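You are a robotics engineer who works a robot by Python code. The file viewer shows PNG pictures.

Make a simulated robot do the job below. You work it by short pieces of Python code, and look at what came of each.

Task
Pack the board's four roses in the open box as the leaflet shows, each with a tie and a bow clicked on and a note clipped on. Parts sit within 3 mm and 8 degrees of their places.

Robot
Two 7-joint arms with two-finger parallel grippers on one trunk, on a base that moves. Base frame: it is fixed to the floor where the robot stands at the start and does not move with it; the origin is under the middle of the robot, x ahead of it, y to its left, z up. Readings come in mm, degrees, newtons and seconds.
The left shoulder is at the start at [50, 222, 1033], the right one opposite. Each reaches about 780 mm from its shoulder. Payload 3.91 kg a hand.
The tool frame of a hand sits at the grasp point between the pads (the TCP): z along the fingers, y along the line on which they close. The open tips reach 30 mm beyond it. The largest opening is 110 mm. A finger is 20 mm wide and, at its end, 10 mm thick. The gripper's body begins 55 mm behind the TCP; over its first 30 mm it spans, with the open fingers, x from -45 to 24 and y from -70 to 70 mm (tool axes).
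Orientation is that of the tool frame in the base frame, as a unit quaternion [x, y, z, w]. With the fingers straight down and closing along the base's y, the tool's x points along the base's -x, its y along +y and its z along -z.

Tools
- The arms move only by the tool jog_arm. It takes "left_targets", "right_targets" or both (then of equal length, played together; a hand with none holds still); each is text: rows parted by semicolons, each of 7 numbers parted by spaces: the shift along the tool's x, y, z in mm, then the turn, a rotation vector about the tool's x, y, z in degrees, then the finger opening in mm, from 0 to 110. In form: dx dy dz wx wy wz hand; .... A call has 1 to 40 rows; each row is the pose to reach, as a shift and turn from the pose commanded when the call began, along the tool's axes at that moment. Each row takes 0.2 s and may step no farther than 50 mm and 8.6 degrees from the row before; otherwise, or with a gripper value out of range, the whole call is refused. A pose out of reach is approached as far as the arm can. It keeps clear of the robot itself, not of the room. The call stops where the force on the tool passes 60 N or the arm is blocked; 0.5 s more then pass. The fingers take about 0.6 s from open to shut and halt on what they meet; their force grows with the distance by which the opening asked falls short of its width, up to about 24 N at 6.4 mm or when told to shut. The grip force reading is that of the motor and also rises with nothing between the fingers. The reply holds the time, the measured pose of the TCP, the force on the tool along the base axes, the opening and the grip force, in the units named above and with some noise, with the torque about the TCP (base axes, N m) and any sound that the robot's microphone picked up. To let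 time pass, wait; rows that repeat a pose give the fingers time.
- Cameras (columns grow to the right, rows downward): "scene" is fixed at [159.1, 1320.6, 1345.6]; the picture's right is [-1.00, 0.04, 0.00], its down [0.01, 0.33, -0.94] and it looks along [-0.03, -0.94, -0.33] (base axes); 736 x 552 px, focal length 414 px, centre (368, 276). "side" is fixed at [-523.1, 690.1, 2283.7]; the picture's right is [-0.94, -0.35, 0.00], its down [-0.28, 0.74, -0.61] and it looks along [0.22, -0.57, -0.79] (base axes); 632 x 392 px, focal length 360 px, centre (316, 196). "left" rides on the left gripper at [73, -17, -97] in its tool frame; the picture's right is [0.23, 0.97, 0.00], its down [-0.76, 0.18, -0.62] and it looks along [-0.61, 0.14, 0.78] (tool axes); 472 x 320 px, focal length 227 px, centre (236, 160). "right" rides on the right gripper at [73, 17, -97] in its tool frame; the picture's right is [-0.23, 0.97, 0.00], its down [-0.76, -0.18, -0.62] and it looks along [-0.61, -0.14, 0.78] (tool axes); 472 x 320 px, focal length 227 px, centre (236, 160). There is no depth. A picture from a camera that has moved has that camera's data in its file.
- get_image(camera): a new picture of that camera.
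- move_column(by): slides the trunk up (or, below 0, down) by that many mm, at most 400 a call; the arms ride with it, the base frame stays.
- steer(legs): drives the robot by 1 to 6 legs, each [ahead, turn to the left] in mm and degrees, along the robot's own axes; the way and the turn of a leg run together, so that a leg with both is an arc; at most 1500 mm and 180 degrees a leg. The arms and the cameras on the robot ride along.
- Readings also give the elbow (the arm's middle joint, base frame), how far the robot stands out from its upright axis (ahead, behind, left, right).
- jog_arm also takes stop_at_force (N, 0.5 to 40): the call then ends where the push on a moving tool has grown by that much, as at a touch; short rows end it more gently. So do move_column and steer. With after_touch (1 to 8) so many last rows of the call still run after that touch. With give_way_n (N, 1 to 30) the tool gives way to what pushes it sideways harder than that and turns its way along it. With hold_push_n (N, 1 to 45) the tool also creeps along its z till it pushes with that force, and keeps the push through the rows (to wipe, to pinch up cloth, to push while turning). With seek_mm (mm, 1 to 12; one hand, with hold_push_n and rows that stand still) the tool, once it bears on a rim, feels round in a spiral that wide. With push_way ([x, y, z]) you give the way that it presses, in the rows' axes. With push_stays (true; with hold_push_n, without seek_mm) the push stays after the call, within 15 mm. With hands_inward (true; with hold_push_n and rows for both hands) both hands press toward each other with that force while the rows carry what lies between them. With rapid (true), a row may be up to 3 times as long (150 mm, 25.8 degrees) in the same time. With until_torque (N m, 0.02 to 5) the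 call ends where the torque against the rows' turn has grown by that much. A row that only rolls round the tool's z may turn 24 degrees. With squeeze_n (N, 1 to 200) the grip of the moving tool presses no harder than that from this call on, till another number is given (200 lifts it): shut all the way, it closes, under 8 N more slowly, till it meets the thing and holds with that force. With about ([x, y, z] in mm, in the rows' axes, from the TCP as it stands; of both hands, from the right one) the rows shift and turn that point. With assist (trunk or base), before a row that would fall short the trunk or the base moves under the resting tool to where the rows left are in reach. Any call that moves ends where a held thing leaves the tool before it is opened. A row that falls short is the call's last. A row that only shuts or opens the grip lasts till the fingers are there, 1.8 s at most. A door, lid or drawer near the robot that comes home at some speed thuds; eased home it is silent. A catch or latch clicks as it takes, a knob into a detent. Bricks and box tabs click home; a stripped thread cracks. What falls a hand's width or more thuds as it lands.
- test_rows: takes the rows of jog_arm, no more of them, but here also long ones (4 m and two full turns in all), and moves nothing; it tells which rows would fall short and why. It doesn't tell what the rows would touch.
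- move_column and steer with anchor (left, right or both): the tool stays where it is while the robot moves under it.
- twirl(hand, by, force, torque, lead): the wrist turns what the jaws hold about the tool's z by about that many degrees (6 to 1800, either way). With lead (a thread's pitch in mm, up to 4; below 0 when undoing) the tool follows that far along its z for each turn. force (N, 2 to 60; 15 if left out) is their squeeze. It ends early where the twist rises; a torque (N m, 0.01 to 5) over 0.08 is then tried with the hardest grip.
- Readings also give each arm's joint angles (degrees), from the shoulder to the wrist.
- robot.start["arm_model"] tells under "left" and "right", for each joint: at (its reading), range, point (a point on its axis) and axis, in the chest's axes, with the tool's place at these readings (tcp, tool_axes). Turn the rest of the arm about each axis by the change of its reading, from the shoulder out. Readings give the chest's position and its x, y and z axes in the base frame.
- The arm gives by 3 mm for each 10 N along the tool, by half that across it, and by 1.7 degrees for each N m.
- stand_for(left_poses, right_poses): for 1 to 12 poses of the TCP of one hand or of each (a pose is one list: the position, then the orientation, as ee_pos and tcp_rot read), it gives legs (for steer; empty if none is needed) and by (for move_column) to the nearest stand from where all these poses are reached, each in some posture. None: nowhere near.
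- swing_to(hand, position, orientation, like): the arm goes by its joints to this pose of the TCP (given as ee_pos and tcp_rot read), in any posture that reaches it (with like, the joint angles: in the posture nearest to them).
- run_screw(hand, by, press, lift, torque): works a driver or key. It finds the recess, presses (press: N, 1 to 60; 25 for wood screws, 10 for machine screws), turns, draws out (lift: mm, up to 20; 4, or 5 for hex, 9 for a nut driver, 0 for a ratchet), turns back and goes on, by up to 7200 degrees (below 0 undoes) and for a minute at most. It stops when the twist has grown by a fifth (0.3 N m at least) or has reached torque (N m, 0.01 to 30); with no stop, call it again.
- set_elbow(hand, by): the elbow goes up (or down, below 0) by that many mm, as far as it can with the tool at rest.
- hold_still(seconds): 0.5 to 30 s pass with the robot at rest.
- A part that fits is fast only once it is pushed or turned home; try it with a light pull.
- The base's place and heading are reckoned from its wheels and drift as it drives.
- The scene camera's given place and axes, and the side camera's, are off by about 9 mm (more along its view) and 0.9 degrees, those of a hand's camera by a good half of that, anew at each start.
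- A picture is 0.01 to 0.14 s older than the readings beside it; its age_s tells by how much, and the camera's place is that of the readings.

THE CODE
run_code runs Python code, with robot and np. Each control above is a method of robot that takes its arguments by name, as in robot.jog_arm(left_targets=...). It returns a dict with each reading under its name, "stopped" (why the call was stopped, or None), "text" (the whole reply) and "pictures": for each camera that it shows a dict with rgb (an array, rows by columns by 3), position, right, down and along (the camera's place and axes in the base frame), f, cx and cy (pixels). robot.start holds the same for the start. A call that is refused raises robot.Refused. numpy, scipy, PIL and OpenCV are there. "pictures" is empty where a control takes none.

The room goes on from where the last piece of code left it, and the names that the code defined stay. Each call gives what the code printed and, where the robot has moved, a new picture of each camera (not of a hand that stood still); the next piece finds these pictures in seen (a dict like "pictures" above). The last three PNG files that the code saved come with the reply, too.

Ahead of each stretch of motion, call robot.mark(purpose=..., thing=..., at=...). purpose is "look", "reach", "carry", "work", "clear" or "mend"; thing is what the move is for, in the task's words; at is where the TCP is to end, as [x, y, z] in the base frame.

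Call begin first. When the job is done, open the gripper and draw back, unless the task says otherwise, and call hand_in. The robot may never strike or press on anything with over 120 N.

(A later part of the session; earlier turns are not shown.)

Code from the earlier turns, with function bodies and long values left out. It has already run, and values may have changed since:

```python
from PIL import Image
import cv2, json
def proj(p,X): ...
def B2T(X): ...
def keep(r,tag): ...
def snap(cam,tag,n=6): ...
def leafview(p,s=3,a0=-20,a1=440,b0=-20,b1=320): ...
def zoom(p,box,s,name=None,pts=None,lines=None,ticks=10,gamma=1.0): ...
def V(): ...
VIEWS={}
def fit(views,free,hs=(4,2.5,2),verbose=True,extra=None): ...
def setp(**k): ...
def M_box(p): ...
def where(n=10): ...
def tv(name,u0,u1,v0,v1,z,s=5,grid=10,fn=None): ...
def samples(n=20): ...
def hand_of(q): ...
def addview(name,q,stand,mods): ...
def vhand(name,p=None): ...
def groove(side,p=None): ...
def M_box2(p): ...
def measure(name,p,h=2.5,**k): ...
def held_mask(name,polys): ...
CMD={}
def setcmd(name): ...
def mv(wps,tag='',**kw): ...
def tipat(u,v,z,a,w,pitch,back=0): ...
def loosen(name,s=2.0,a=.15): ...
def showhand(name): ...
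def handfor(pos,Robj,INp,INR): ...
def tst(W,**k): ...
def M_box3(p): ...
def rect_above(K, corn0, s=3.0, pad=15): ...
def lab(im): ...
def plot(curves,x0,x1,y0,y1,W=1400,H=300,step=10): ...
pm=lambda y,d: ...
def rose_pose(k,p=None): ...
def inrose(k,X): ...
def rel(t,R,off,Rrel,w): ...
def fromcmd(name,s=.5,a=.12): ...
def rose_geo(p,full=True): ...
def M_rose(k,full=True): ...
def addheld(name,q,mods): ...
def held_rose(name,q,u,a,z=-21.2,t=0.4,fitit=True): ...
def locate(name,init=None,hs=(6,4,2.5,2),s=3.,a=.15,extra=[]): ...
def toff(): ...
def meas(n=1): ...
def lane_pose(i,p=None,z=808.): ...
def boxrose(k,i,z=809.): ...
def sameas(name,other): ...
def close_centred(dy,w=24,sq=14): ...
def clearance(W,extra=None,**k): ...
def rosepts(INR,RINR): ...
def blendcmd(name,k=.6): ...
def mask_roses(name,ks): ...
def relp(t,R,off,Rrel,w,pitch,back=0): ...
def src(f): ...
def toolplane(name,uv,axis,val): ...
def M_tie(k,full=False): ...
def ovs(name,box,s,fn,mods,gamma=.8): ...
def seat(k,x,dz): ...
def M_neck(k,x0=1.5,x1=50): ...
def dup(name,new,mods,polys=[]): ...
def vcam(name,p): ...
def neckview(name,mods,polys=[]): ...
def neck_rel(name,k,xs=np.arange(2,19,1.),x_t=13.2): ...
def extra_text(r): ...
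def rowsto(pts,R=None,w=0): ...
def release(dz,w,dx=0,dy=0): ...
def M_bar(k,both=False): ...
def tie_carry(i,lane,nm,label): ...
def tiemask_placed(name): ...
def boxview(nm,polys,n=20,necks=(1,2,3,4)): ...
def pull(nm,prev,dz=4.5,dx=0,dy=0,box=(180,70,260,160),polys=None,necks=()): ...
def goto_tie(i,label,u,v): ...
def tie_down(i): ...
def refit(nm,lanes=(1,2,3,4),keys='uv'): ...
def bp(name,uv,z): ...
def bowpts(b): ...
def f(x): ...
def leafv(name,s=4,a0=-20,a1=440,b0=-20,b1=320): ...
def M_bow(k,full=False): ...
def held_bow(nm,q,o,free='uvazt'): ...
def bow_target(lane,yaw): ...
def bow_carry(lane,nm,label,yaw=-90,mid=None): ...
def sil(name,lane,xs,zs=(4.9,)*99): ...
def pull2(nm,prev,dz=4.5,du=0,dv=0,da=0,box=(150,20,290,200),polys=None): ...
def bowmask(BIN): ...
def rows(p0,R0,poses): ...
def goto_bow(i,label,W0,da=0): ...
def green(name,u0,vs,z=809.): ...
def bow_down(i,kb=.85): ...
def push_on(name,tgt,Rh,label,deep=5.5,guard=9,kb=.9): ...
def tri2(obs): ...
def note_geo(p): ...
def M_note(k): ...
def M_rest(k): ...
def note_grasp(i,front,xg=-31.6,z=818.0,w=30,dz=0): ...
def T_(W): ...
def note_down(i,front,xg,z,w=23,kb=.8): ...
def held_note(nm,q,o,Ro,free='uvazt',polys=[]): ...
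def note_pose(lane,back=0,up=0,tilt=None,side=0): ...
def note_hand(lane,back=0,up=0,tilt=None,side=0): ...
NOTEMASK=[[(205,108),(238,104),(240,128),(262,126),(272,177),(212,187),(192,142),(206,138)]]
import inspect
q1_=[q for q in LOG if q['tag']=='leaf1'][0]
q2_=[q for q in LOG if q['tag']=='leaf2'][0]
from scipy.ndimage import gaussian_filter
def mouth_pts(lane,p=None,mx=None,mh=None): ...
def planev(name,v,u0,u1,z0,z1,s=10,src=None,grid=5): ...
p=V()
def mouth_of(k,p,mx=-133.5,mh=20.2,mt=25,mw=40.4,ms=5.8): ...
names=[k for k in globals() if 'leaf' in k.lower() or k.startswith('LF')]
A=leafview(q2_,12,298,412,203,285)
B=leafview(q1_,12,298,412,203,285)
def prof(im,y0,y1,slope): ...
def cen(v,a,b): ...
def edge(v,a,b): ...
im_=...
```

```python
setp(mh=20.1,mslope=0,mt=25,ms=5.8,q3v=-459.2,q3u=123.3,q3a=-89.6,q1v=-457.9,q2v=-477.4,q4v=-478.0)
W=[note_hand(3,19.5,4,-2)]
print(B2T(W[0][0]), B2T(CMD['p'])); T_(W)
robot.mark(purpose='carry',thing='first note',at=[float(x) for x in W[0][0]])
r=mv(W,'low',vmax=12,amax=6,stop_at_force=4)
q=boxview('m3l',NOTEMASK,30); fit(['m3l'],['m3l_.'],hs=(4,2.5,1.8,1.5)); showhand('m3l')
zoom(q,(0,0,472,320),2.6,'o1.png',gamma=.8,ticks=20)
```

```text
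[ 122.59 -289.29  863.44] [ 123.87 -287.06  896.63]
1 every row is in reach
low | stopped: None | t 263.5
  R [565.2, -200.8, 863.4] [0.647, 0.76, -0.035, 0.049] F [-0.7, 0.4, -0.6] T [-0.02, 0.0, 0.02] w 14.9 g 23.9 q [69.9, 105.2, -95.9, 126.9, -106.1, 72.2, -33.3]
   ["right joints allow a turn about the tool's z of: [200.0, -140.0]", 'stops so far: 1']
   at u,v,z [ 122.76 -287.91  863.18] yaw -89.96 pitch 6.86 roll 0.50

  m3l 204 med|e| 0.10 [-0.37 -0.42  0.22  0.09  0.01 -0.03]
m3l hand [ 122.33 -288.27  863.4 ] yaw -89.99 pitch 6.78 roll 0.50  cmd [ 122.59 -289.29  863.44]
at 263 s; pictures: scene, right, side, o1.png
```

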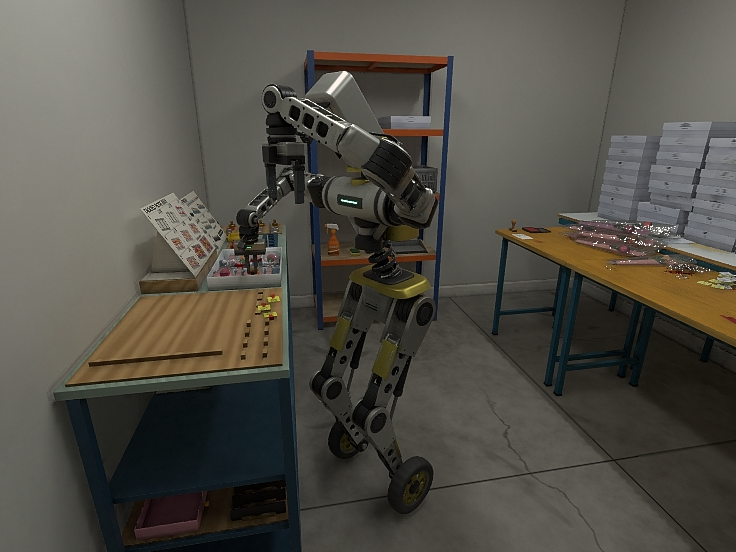

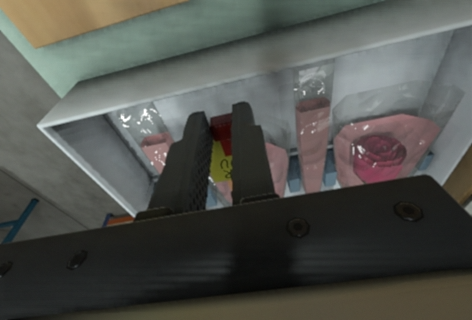

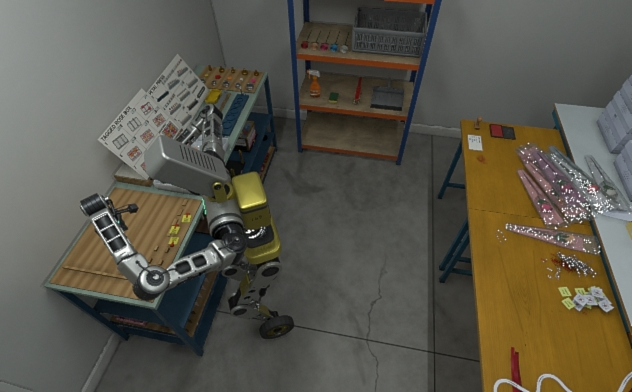

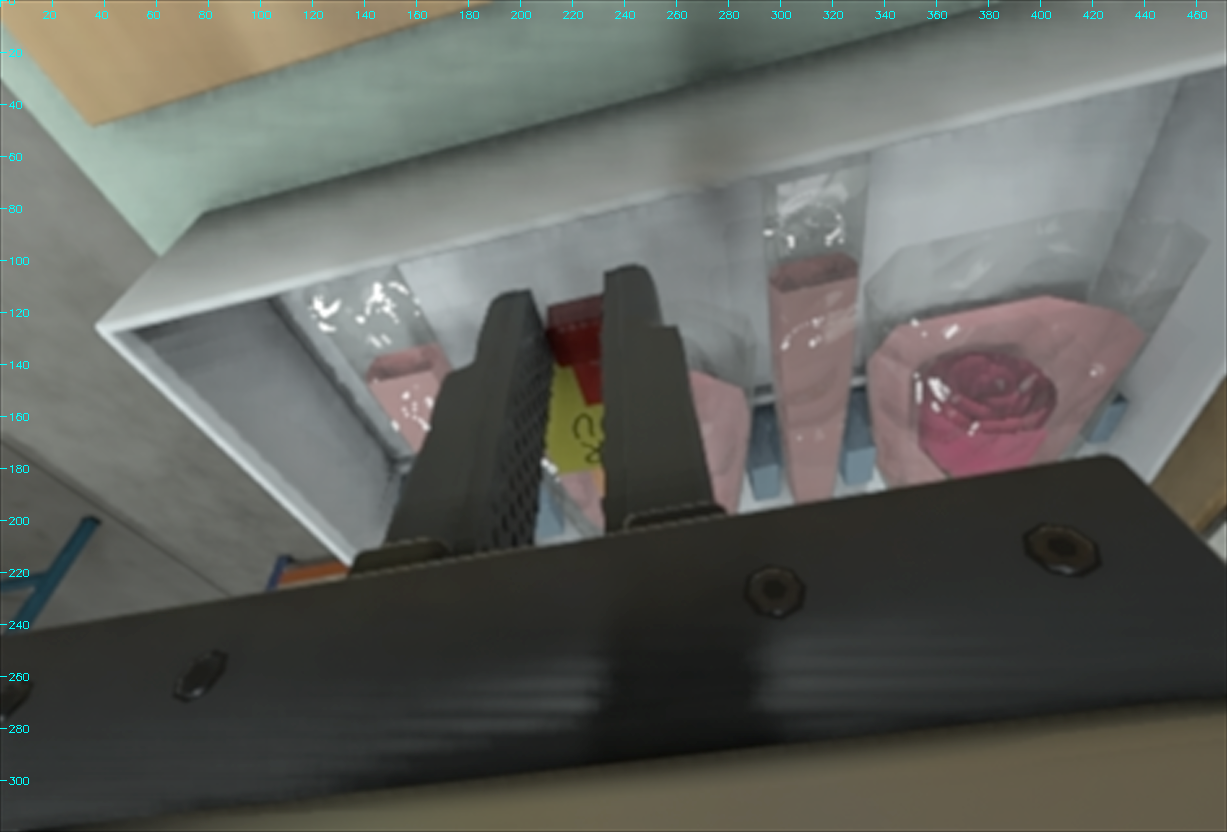

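```python
def enh(name):
    G=VIEWS[name]['q']['rgb'].astype(float); g=G.mean(2)
    st=np.clip((G-80)*2.4,0,255).astype(np.uint8); hp=(gaussian_filter(g,.6)-gaussian_filter(g,3))*12+128
    return st,np.clip(np.stack([hp]*3,2),0,255).astype(np.uint8)
st,im=enh('m3l'); print(vcam('m3l',V())['position'])
Image.fromarray(planev('m3l',-323.6,190,290,775,850,11,st)).save('o1.png')
Image.fromarray(planev('m3l',-323.6,190,290,775,850,11,im)).save('o2.png')
Image.fromarray(np.hstack([planev('m3l',-324.9,130,180,775,850,11,st),planev('m3l',-324.9,130,180,775,850,11,im)])).save('o3.png')
```

```text
[ 143.03 -215.36  944.31]
at 263 s; pictures: o1.png, o2.png, o3.png
```

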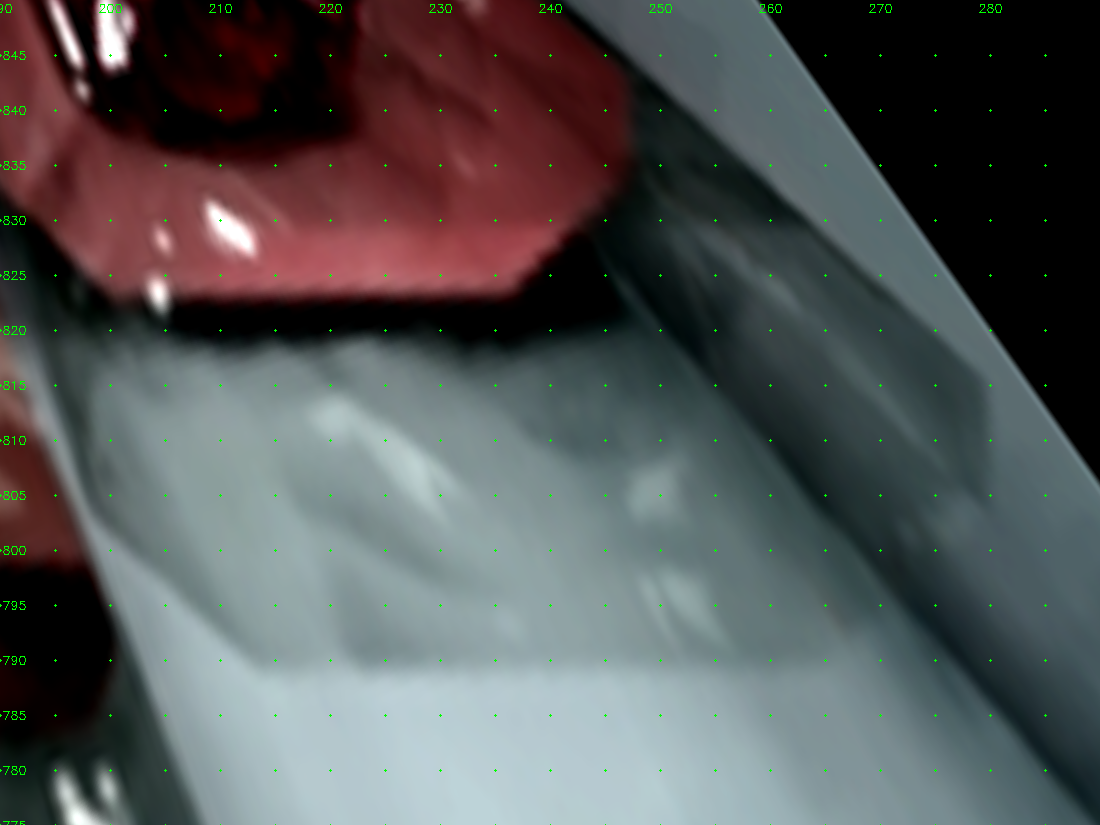

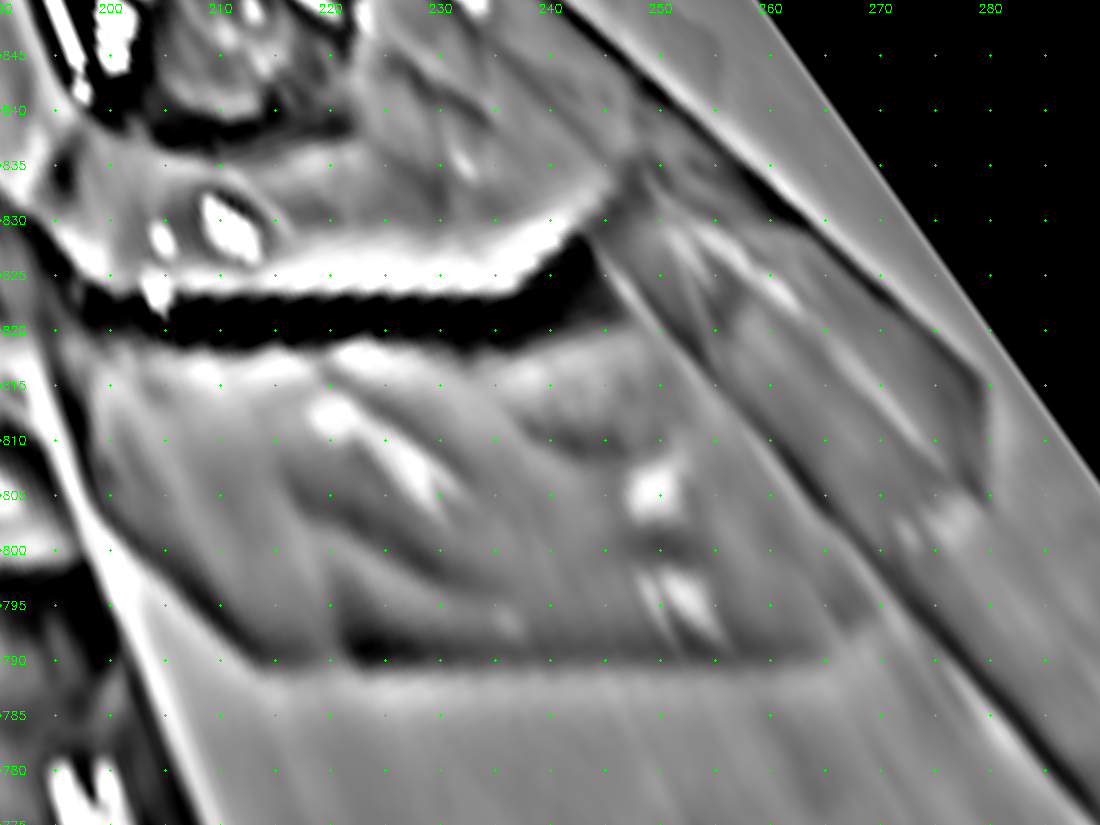

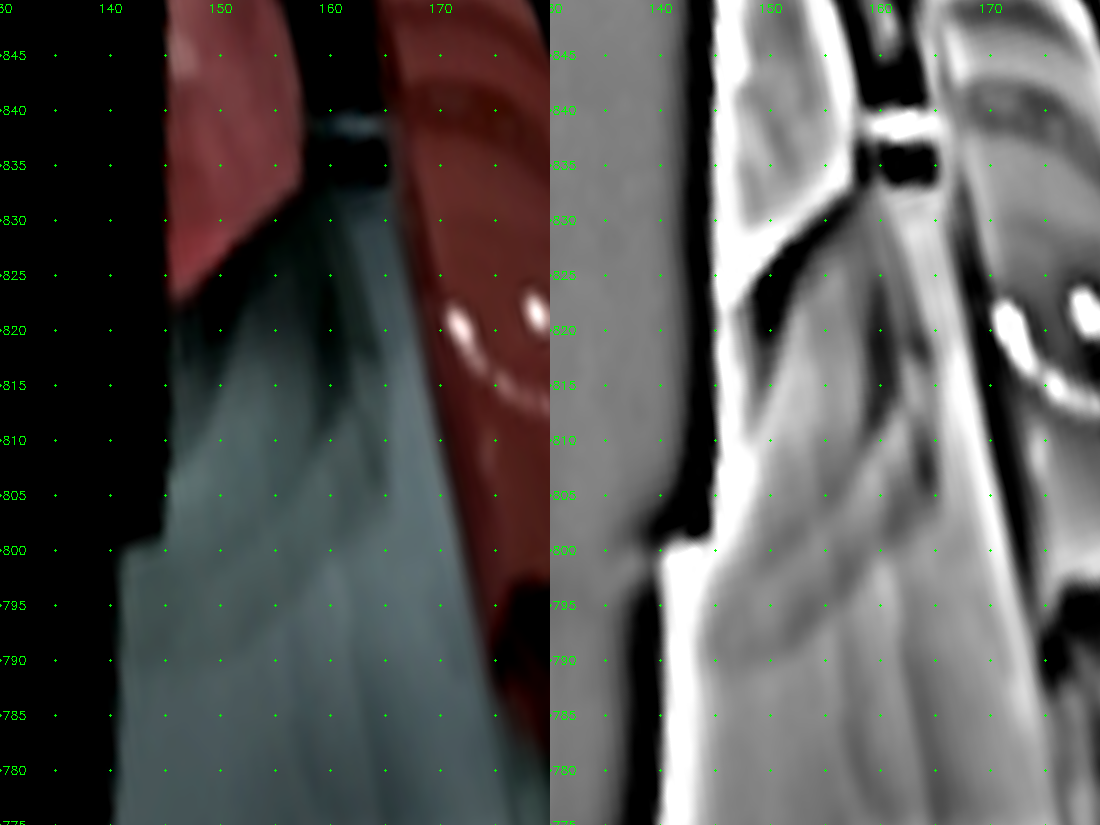

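```python
setp(mh=20.3,q3a=-90.45,q3u=123.3,q3v=-459.3)
blendcmd('m3l',.9)
def slide(lane,seq,tilt=-2,guard=5,tag='slide',side=0,**kw):
    ps=[note_hand(lane,b,u,tilt,side) for b,u in seq]
    r=robot.jog_arm(right_targets=rows(CMD['p'],CMD['R'],ps),stop_at_force=guard,**kw); keep(r,tag); extra_text(r); where()
    CMD['R']=ps[-1][1]; CMD['p']=meas()[0] if r['stopped'] else ps[-1][0]
    return r
robot.mark(purpose='work',thing='first note',at=[float(x) for x in note_hand(3,0,-1.2,-2)[0]])
r=slide(3,[(20,2),(19.3,0),(18,-1.2),(16,-1.3),(13.5,-1.3),(11,-1.3),(8,-1.3),(5,-1.3),(2.5,-1.3),(0.5,-1.3),(-1,-1.3)])
q=boxview('m3s',NOTEMASK,30); fit(['m3s'],['m3s_.'],hs=(4,2.5,1.8,1.5)); showhand('m3s')
zoom(q,(0,0,472,320),2.6,'o1.png',gamma=.8,ticks=20)
st,im=enh('m3s')
Image.fromarray(np.hstack([planev('m3s',-324.9,130,180,775,850,11,st),planev('m3s',-324.9,130,180,775,850,11,im)])).save('o3.png')
```

```text
slide | stopped: None | t 266.0
  R [572.2, -222.6, 860.9] [0.649, 0.758, -0.038, 0.044] F [-0.6, 0.7, 0.3] T [0.01, 0.01, 0.0] w 14.9 g 24.2 q [68.9, 107.4, -96.2, 124.1, -104.6, 70.1, -38.0]
['stops so far: 1']
   at u,v,z [ 125.9  -310.57  859.98] yaw -90.39 pitch 6.71 roll -0.04

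  m3s 179 med|e| 0.14 [ 0.01  0.31 -0.06  0.06  0.02  0.02]
m3s hand [ 125.96 -310.26  859.93] yaw -90.36 pitch 6.65 roll -0.04  cmd [ 124.95 -309.88  859.05]
at 266 s; pictures: scene, right, side, o1.png, o3.png
```

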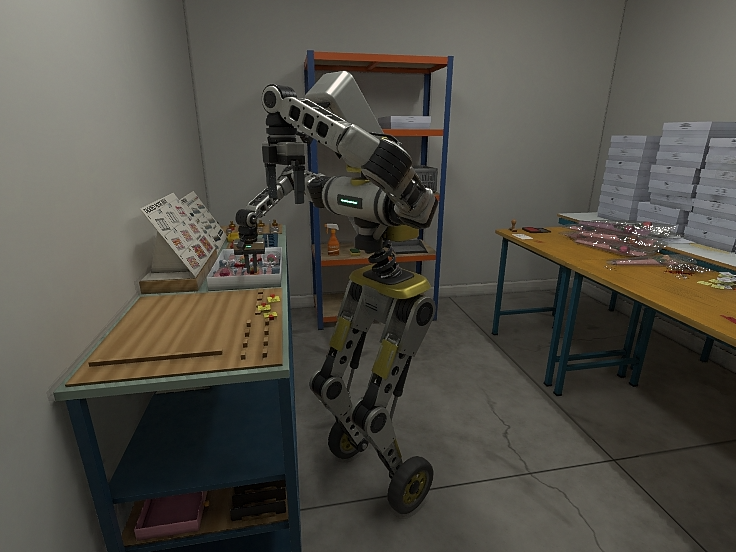

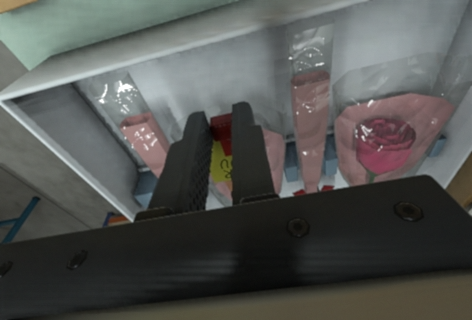

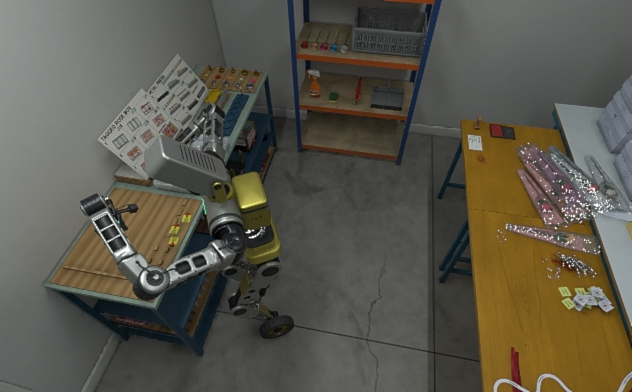

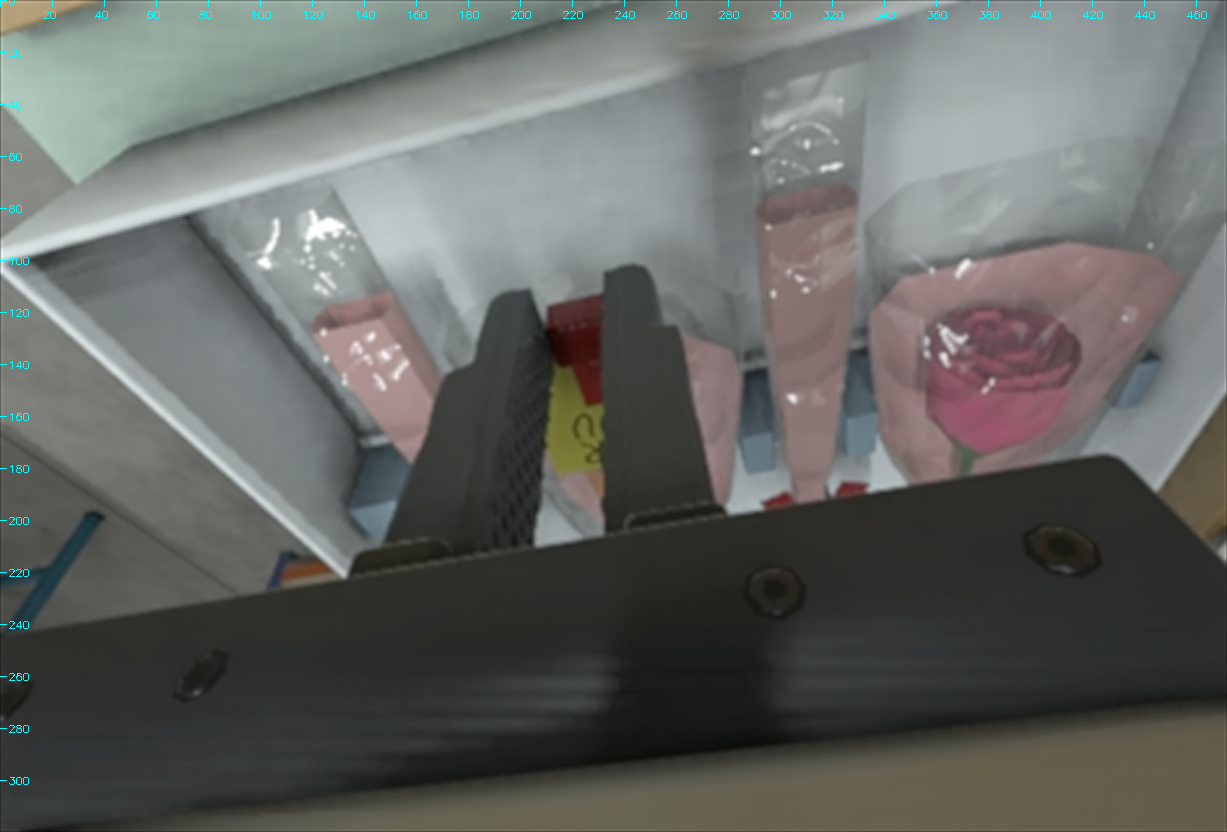

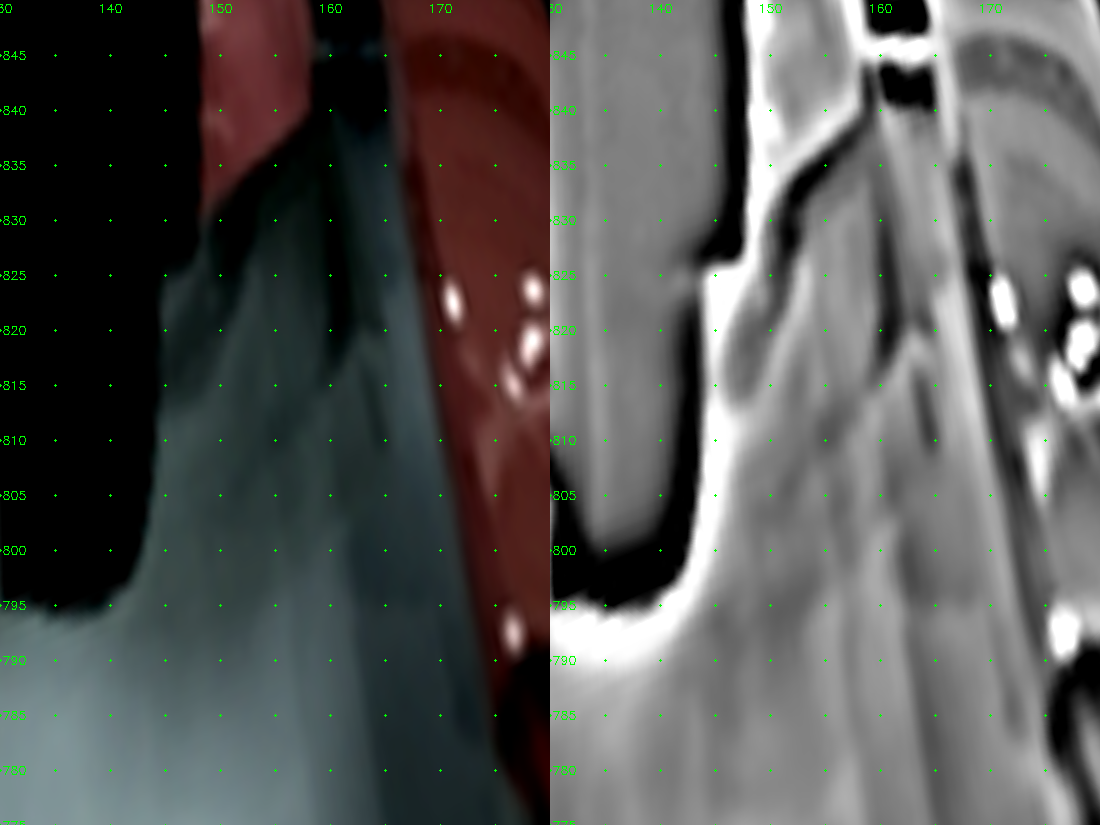

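```python
blendcmd('m3s',.5)
r=slide(3,[(-3.5,-1),(-5.8,-1),(-7.5,-1),(-8.8,-1),(-10,-1),(-11,-1),(-12,-1)],tilt=-1.5,guard=6,tag='push')
q=boxview('m3p',NOTEMASK,30); fit(['m3p'],['m3p_.'],hs=(4,2.5,1.8,1.5)); showhand('m3p')
zoom(q,(0,0,472,320),2.6,'o1.png',gamma=.8,ticks=20)
st,im=enh('m3p')
Image.fromarray(np.hstack([planev('m3p',-335,130,180,775,850,11,st),planev('m3p',-335,130,180,775,850,11,im)])).save('o3.png')
```

```text
push | stopped: None | t 267.8
  R [573.6, -233.3, 858.5] [0.652, 0.756, -0.038, 0.044] F [0.6, 1.1, -0.3] T [0.01, 0.02, 0.01] w 14.9 g 23.9 q [70.9, 109.2, -98.0, 123.5, -104.4, 69.9, -40.1]
['stops so far: 1']
   at u,v,z [ 125.36 -320.98  858.97] yaw -90.77 pitch 6.65 roll -0.01

  m3p 148 med|e| 0.20 [-0.59  0.04  0.62 -0.06  0.01  0.04]
m3p hand [ 124.78 -320.85  859.59] yaw -90.73 pitch 6.71 roll -0.03  cmd [ 124.86 -321.15  859.77]
at 268 s; pictures: scene, right, side, o1.png, o3.png
```

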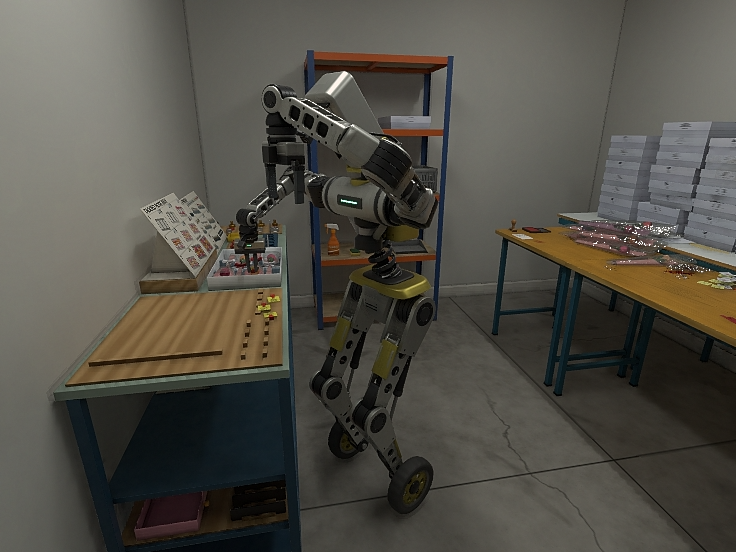

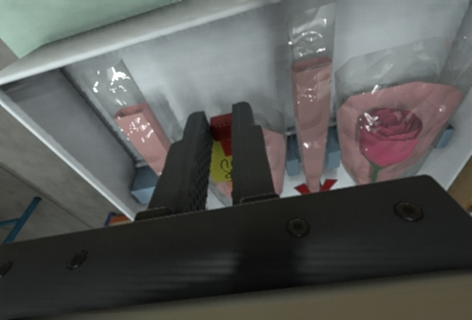

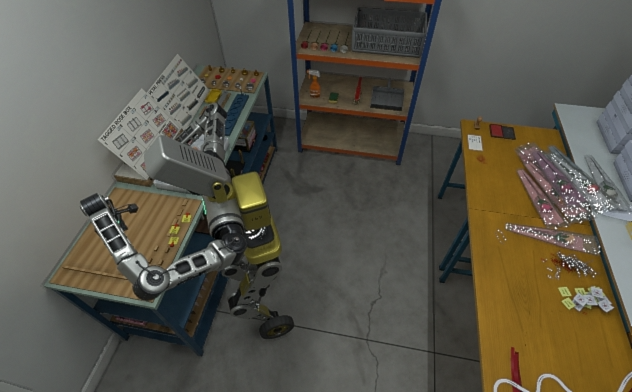

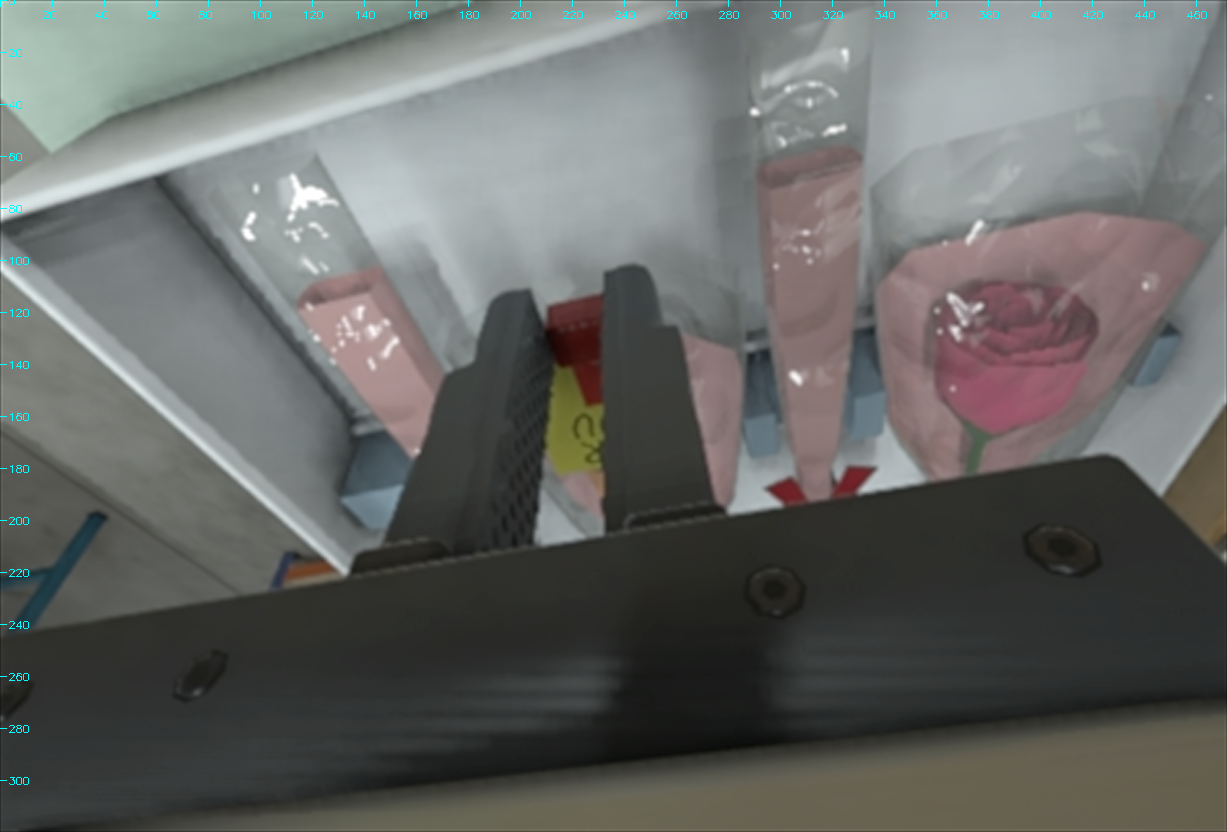

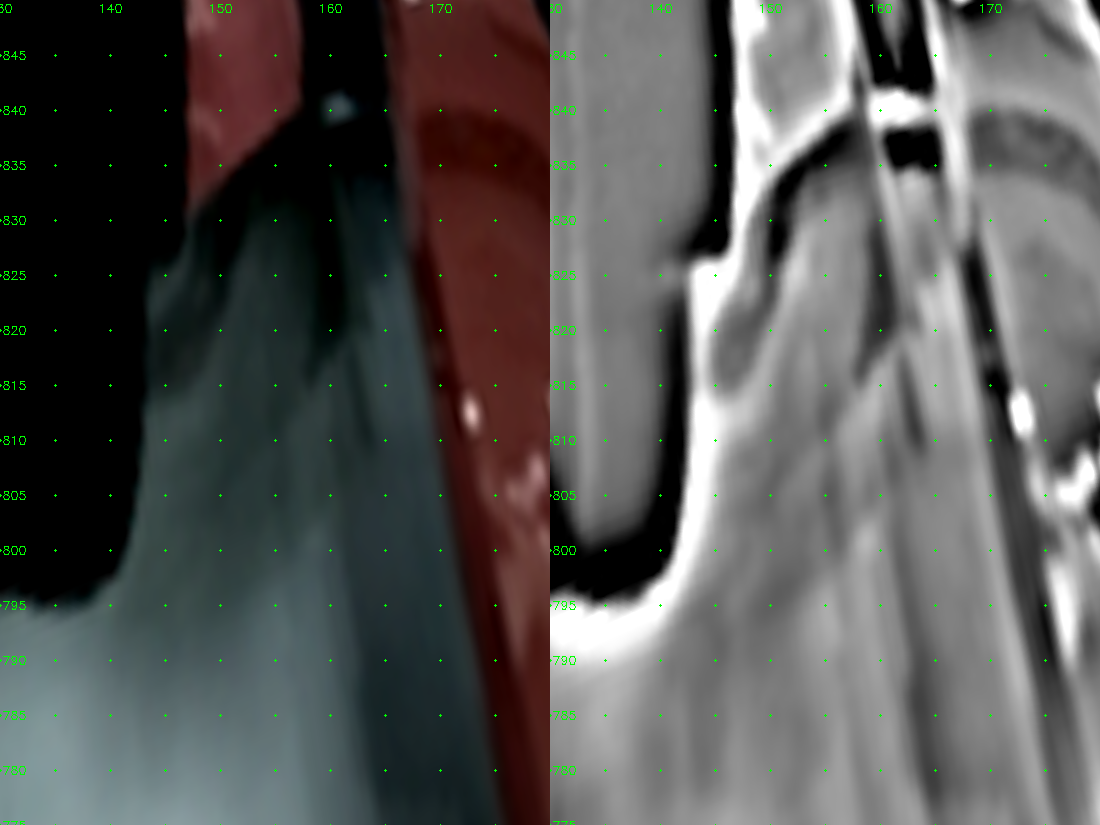

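```python
ql=snap('left','l_m3p',10); qs=snap('scene','s_m3p',20); qd=snap('side','d_m3p',20)
zoom(ql,(0,0,472,320),2.4,'o1.png',gamma=.8,ticks=20)
zoom(qs,(200,215,300,300),11,'o2.png',gamma=.8); zoom(qd,(170,90,260,170),11,'o3.png',gamma=.8)
print(vcam('m3p',V())['position'])
```

```text
[ 147.26 -248.34  940.38]
at 268 s; pictures: o1.png, o2.png, o3.png
```

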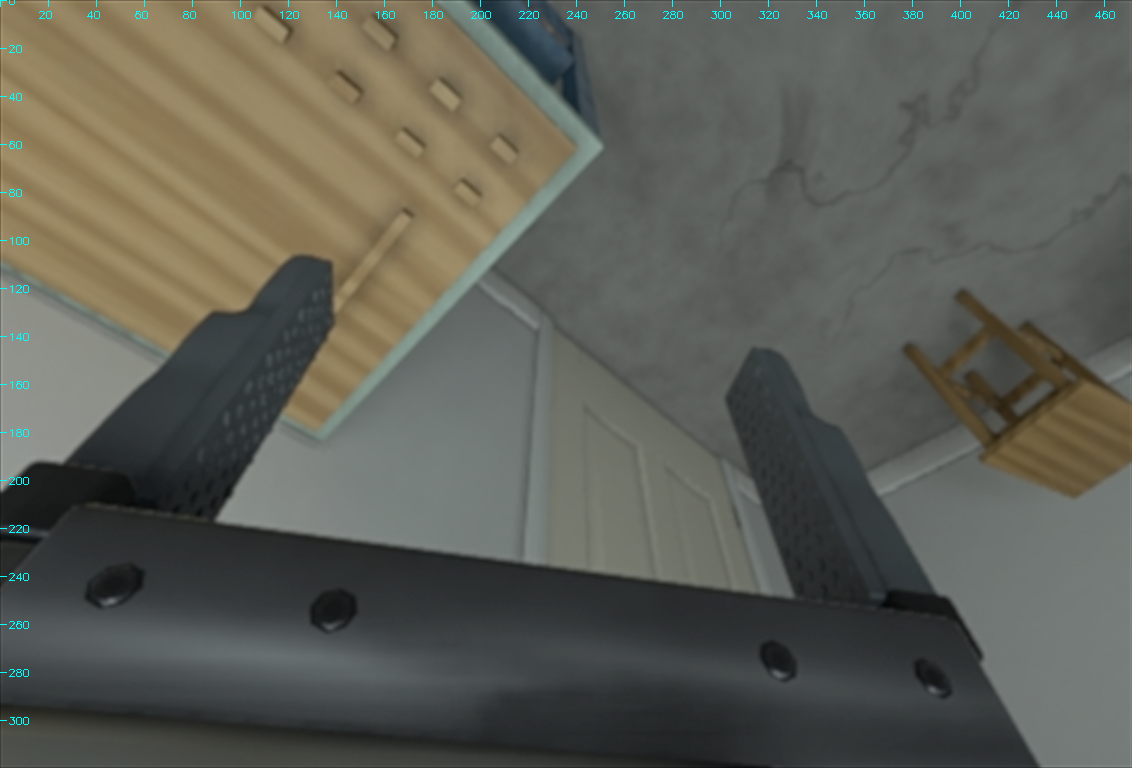

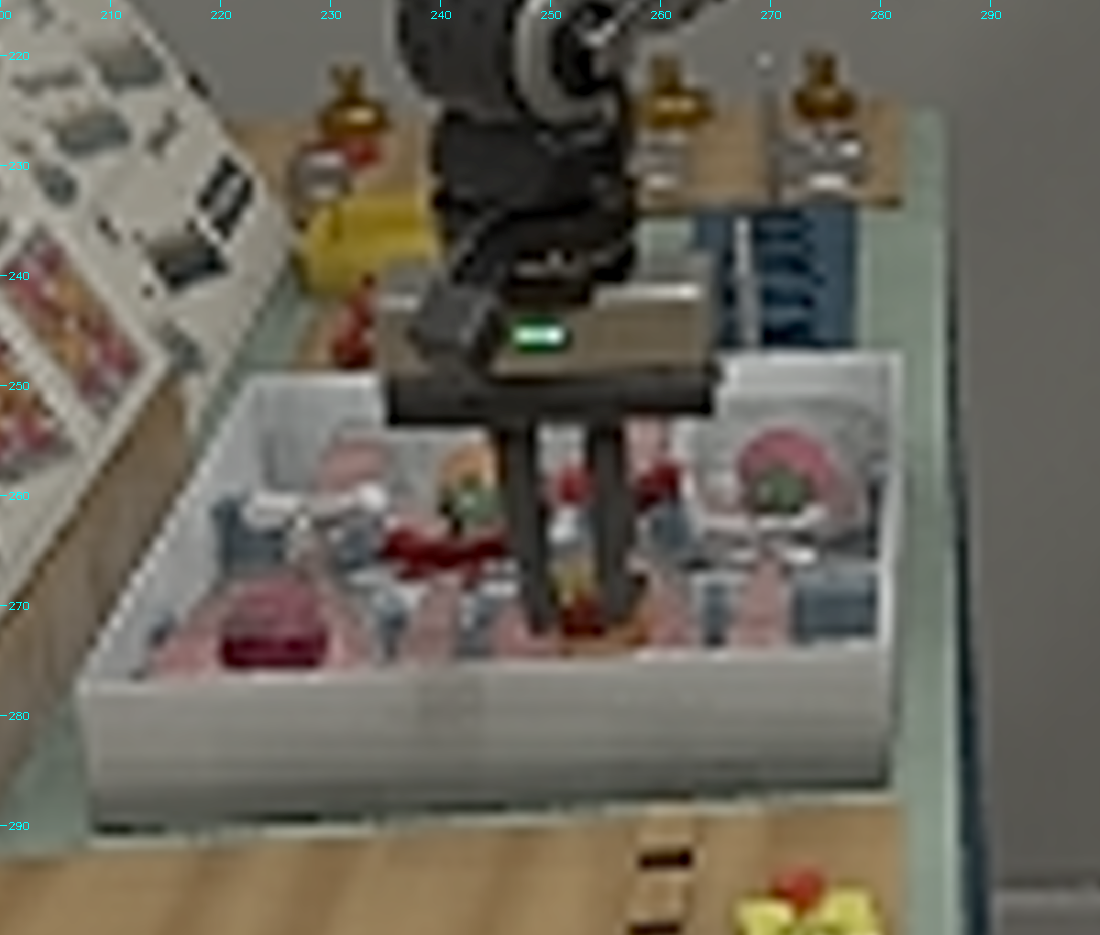

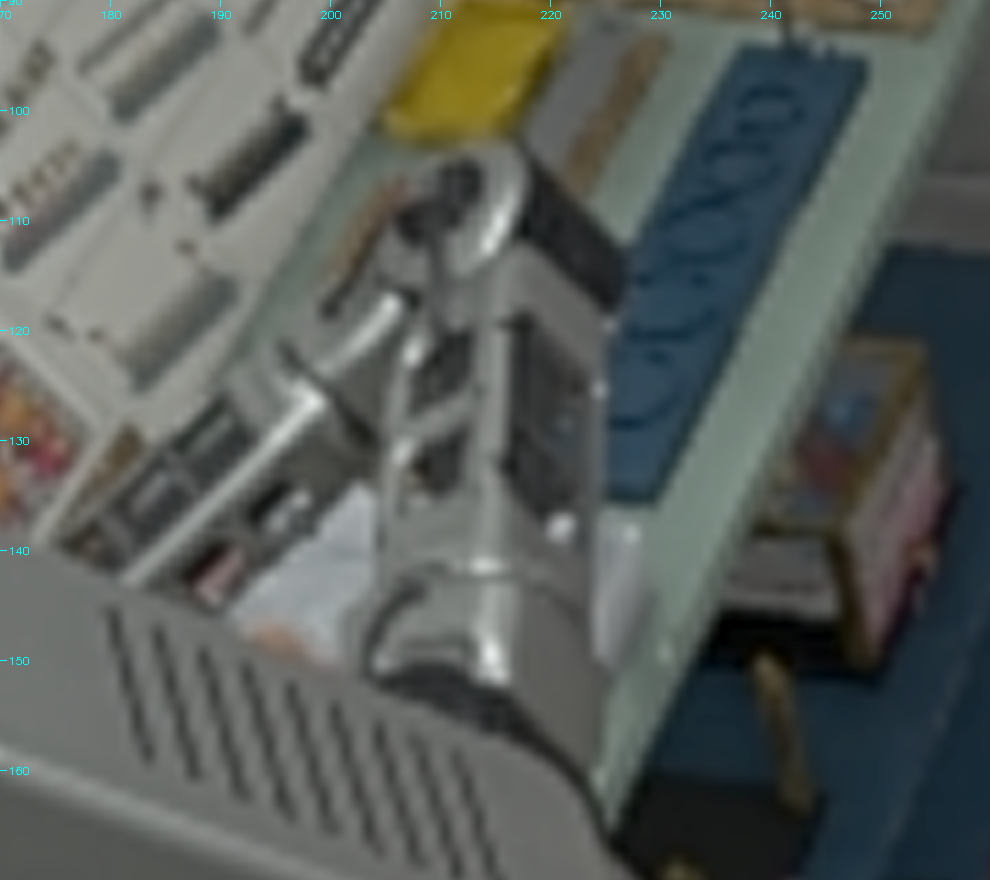

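```python
p=V(); print([round(p['s%d'%i],1) for i in range(9)], p['Ju'],p['Gu'])
# film end of lane 2, top edge, from three views
for n in('m3h','m3l','m3s','m3p'):
    print(n,vcam(n,p)['position'])
a=[]
for n,box in(('m3l',(285,50,345,120)),('m3s',(280,10,340,95)),('m3p',(280,0,340,85))):
    st,im=enh(n); a.append(np.pad(zoom(st,box,7,None),((0,595-7*(box[3]-box[1])),(0,0),(0,0))))
Image.fromarray(np.hstack(a)).save('o1.png')
Image.fromarray(np.hstack([tv(n,165,200,-330,-265,818,8,5) for n in('m3l','m3s')])).save('o2.png')
```

```text
[-130.7, -98.8, -75.4, -65.7, 7.5, 17.5, 40.8, 50.7, 123.7] 152.21924397433472 152.6394000327581
m3h [ 146.17 -220.96  983.18]
m3l [ 143.03 -215.36  944.31]
m3s [ 147.98 -237.7   940.79]
m3p [ 147.26 -248.34  940.38]
at 268 s; pictures: o1.png, o2.png
```

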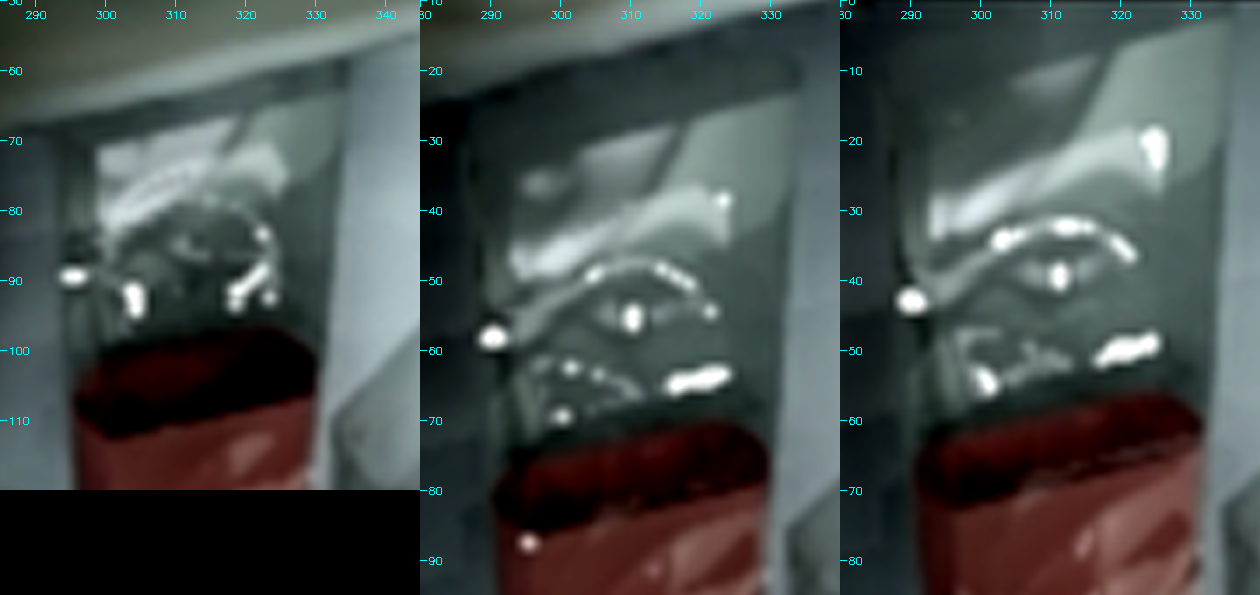

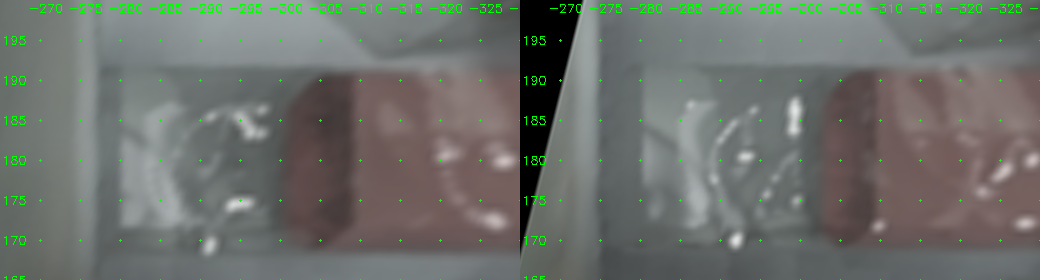

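```python
r=robot.hold_still(seconds=0.6); keep(r,'still'); extra_text(r); print(r['text'])
```

```text
still | stopped: None | t 268.4
  R [573.4, -233.3, 858.5] [0.652, 0.756, -0.038, 0.044] F [-0.3, 0.5, 0.3] T [0.05, -0.01, 0.01] w 14.9 g 24.3 q [70.8, 109.2, -98.0, 123.6, -104.4, 69.9, -40.1]
['right_mean force: [-0.19, 0.77, -0.05]', 'stops so far: 1']
clock: 268.4
left_ee_pos: [328.3, 320.4, 1223.7]
left_tcp_rot: [-0.347, 0.938, 0.0, 0.0]
left_wrist_force: [0.4, 0.7, 0.1]
left_mean force: [-0.06, -0.11, -0.08]
left_wrist_torque: [-0.03, 0.04, 0.0]
left_width: 110.1
left_grip_force: 0.2
left_joint angles: [118.2, 27.3, -76.6, 89.0, -63.0, 115.0, -109.1]
left_elbow: [96.5, 437.4, 1287.0]
right_ee_pos: [573.4, -233.3, 858.5]
right_tcp_rot: [0.652, 0.756, -0.038, 0.044]
right_wrist_force: [-0.3, 0.5, 0.3]
right_mean force: [-0.19, 0.77, -0.05]
right_wrist_torque: [0.05, -0.01, 0.01]
right_width: 14.9
right_grip_force: 24.3
right_joint angles: [70.8, 109.2, -98.0, 123.6, -104.4, 69.9, -40.1]
right_elbow: [413.4, -417.6, 1171.2]
trunk travel left (down, up): [-395.0, 87.0]
robot x, y, heading: [101.9, -16.0, 40.4]
stands out: [435.0, 293.0, 409.0, 565.0]
chest position: [98.8, -11.7, 1150.7]
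chest axes: [[0.7608, 0.649, 0.0], [-0.649, 0.7608, -0.0001], [0.0, 0.0001, 1.0]]
stops so far: 1
at 268 s; pictures: scene, side
```

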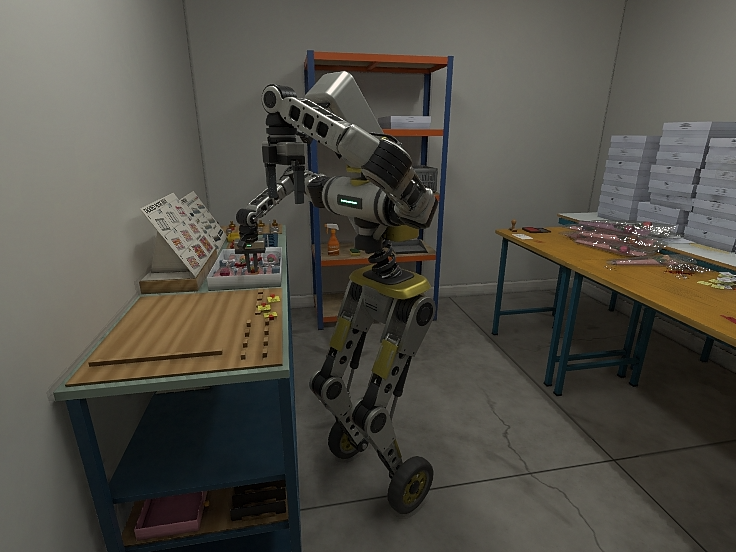

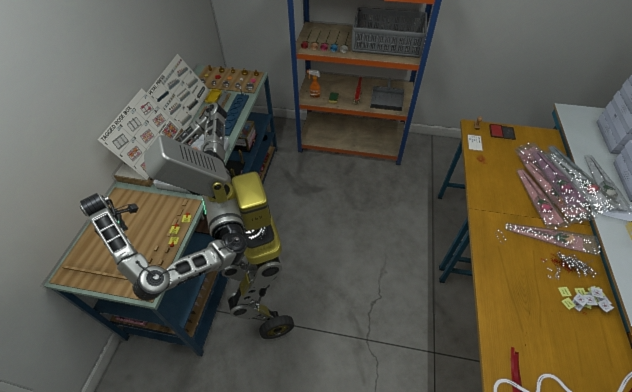

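```python
box=(150,85,300,215)
a=zoom(VIEWS['m3s']['q'],box,5,None,gamma=.8); b=zoom(VIEWS['m3p']['q'],box,5,None,gamma=.8)
Image.fromarray(np.hstack([a,b])).save('o1.png')
A_=VIEWS['m3s']['q']['rgb'].astype(float); B_=VIEWS['m3p']['q']['rgb'].astype(float)
zoom(np.clip(128+(B_-A_)*3,0,255).astype(np.uint8),box,8,'o2.png')
X=mouth_pts(3); X[:,1]-=13.4; c=vcam('m3p',V()); uv=proj(c,X); print(uv.round(1))
st,im=enh('m3p'); zoom(st,box,8,'o3.png',pts=uv)
```

```text
[[266.9 130.7]
 [287.2 112.1]
 [283.8 102.7]
 [259.5  97. ]
 [195.9 111.8]
 [174.5 127.3]
 [172.  137.3]
 [190.6 146.8]]
at 268 s; pictures: o1.png, o2.png, o3.png
```

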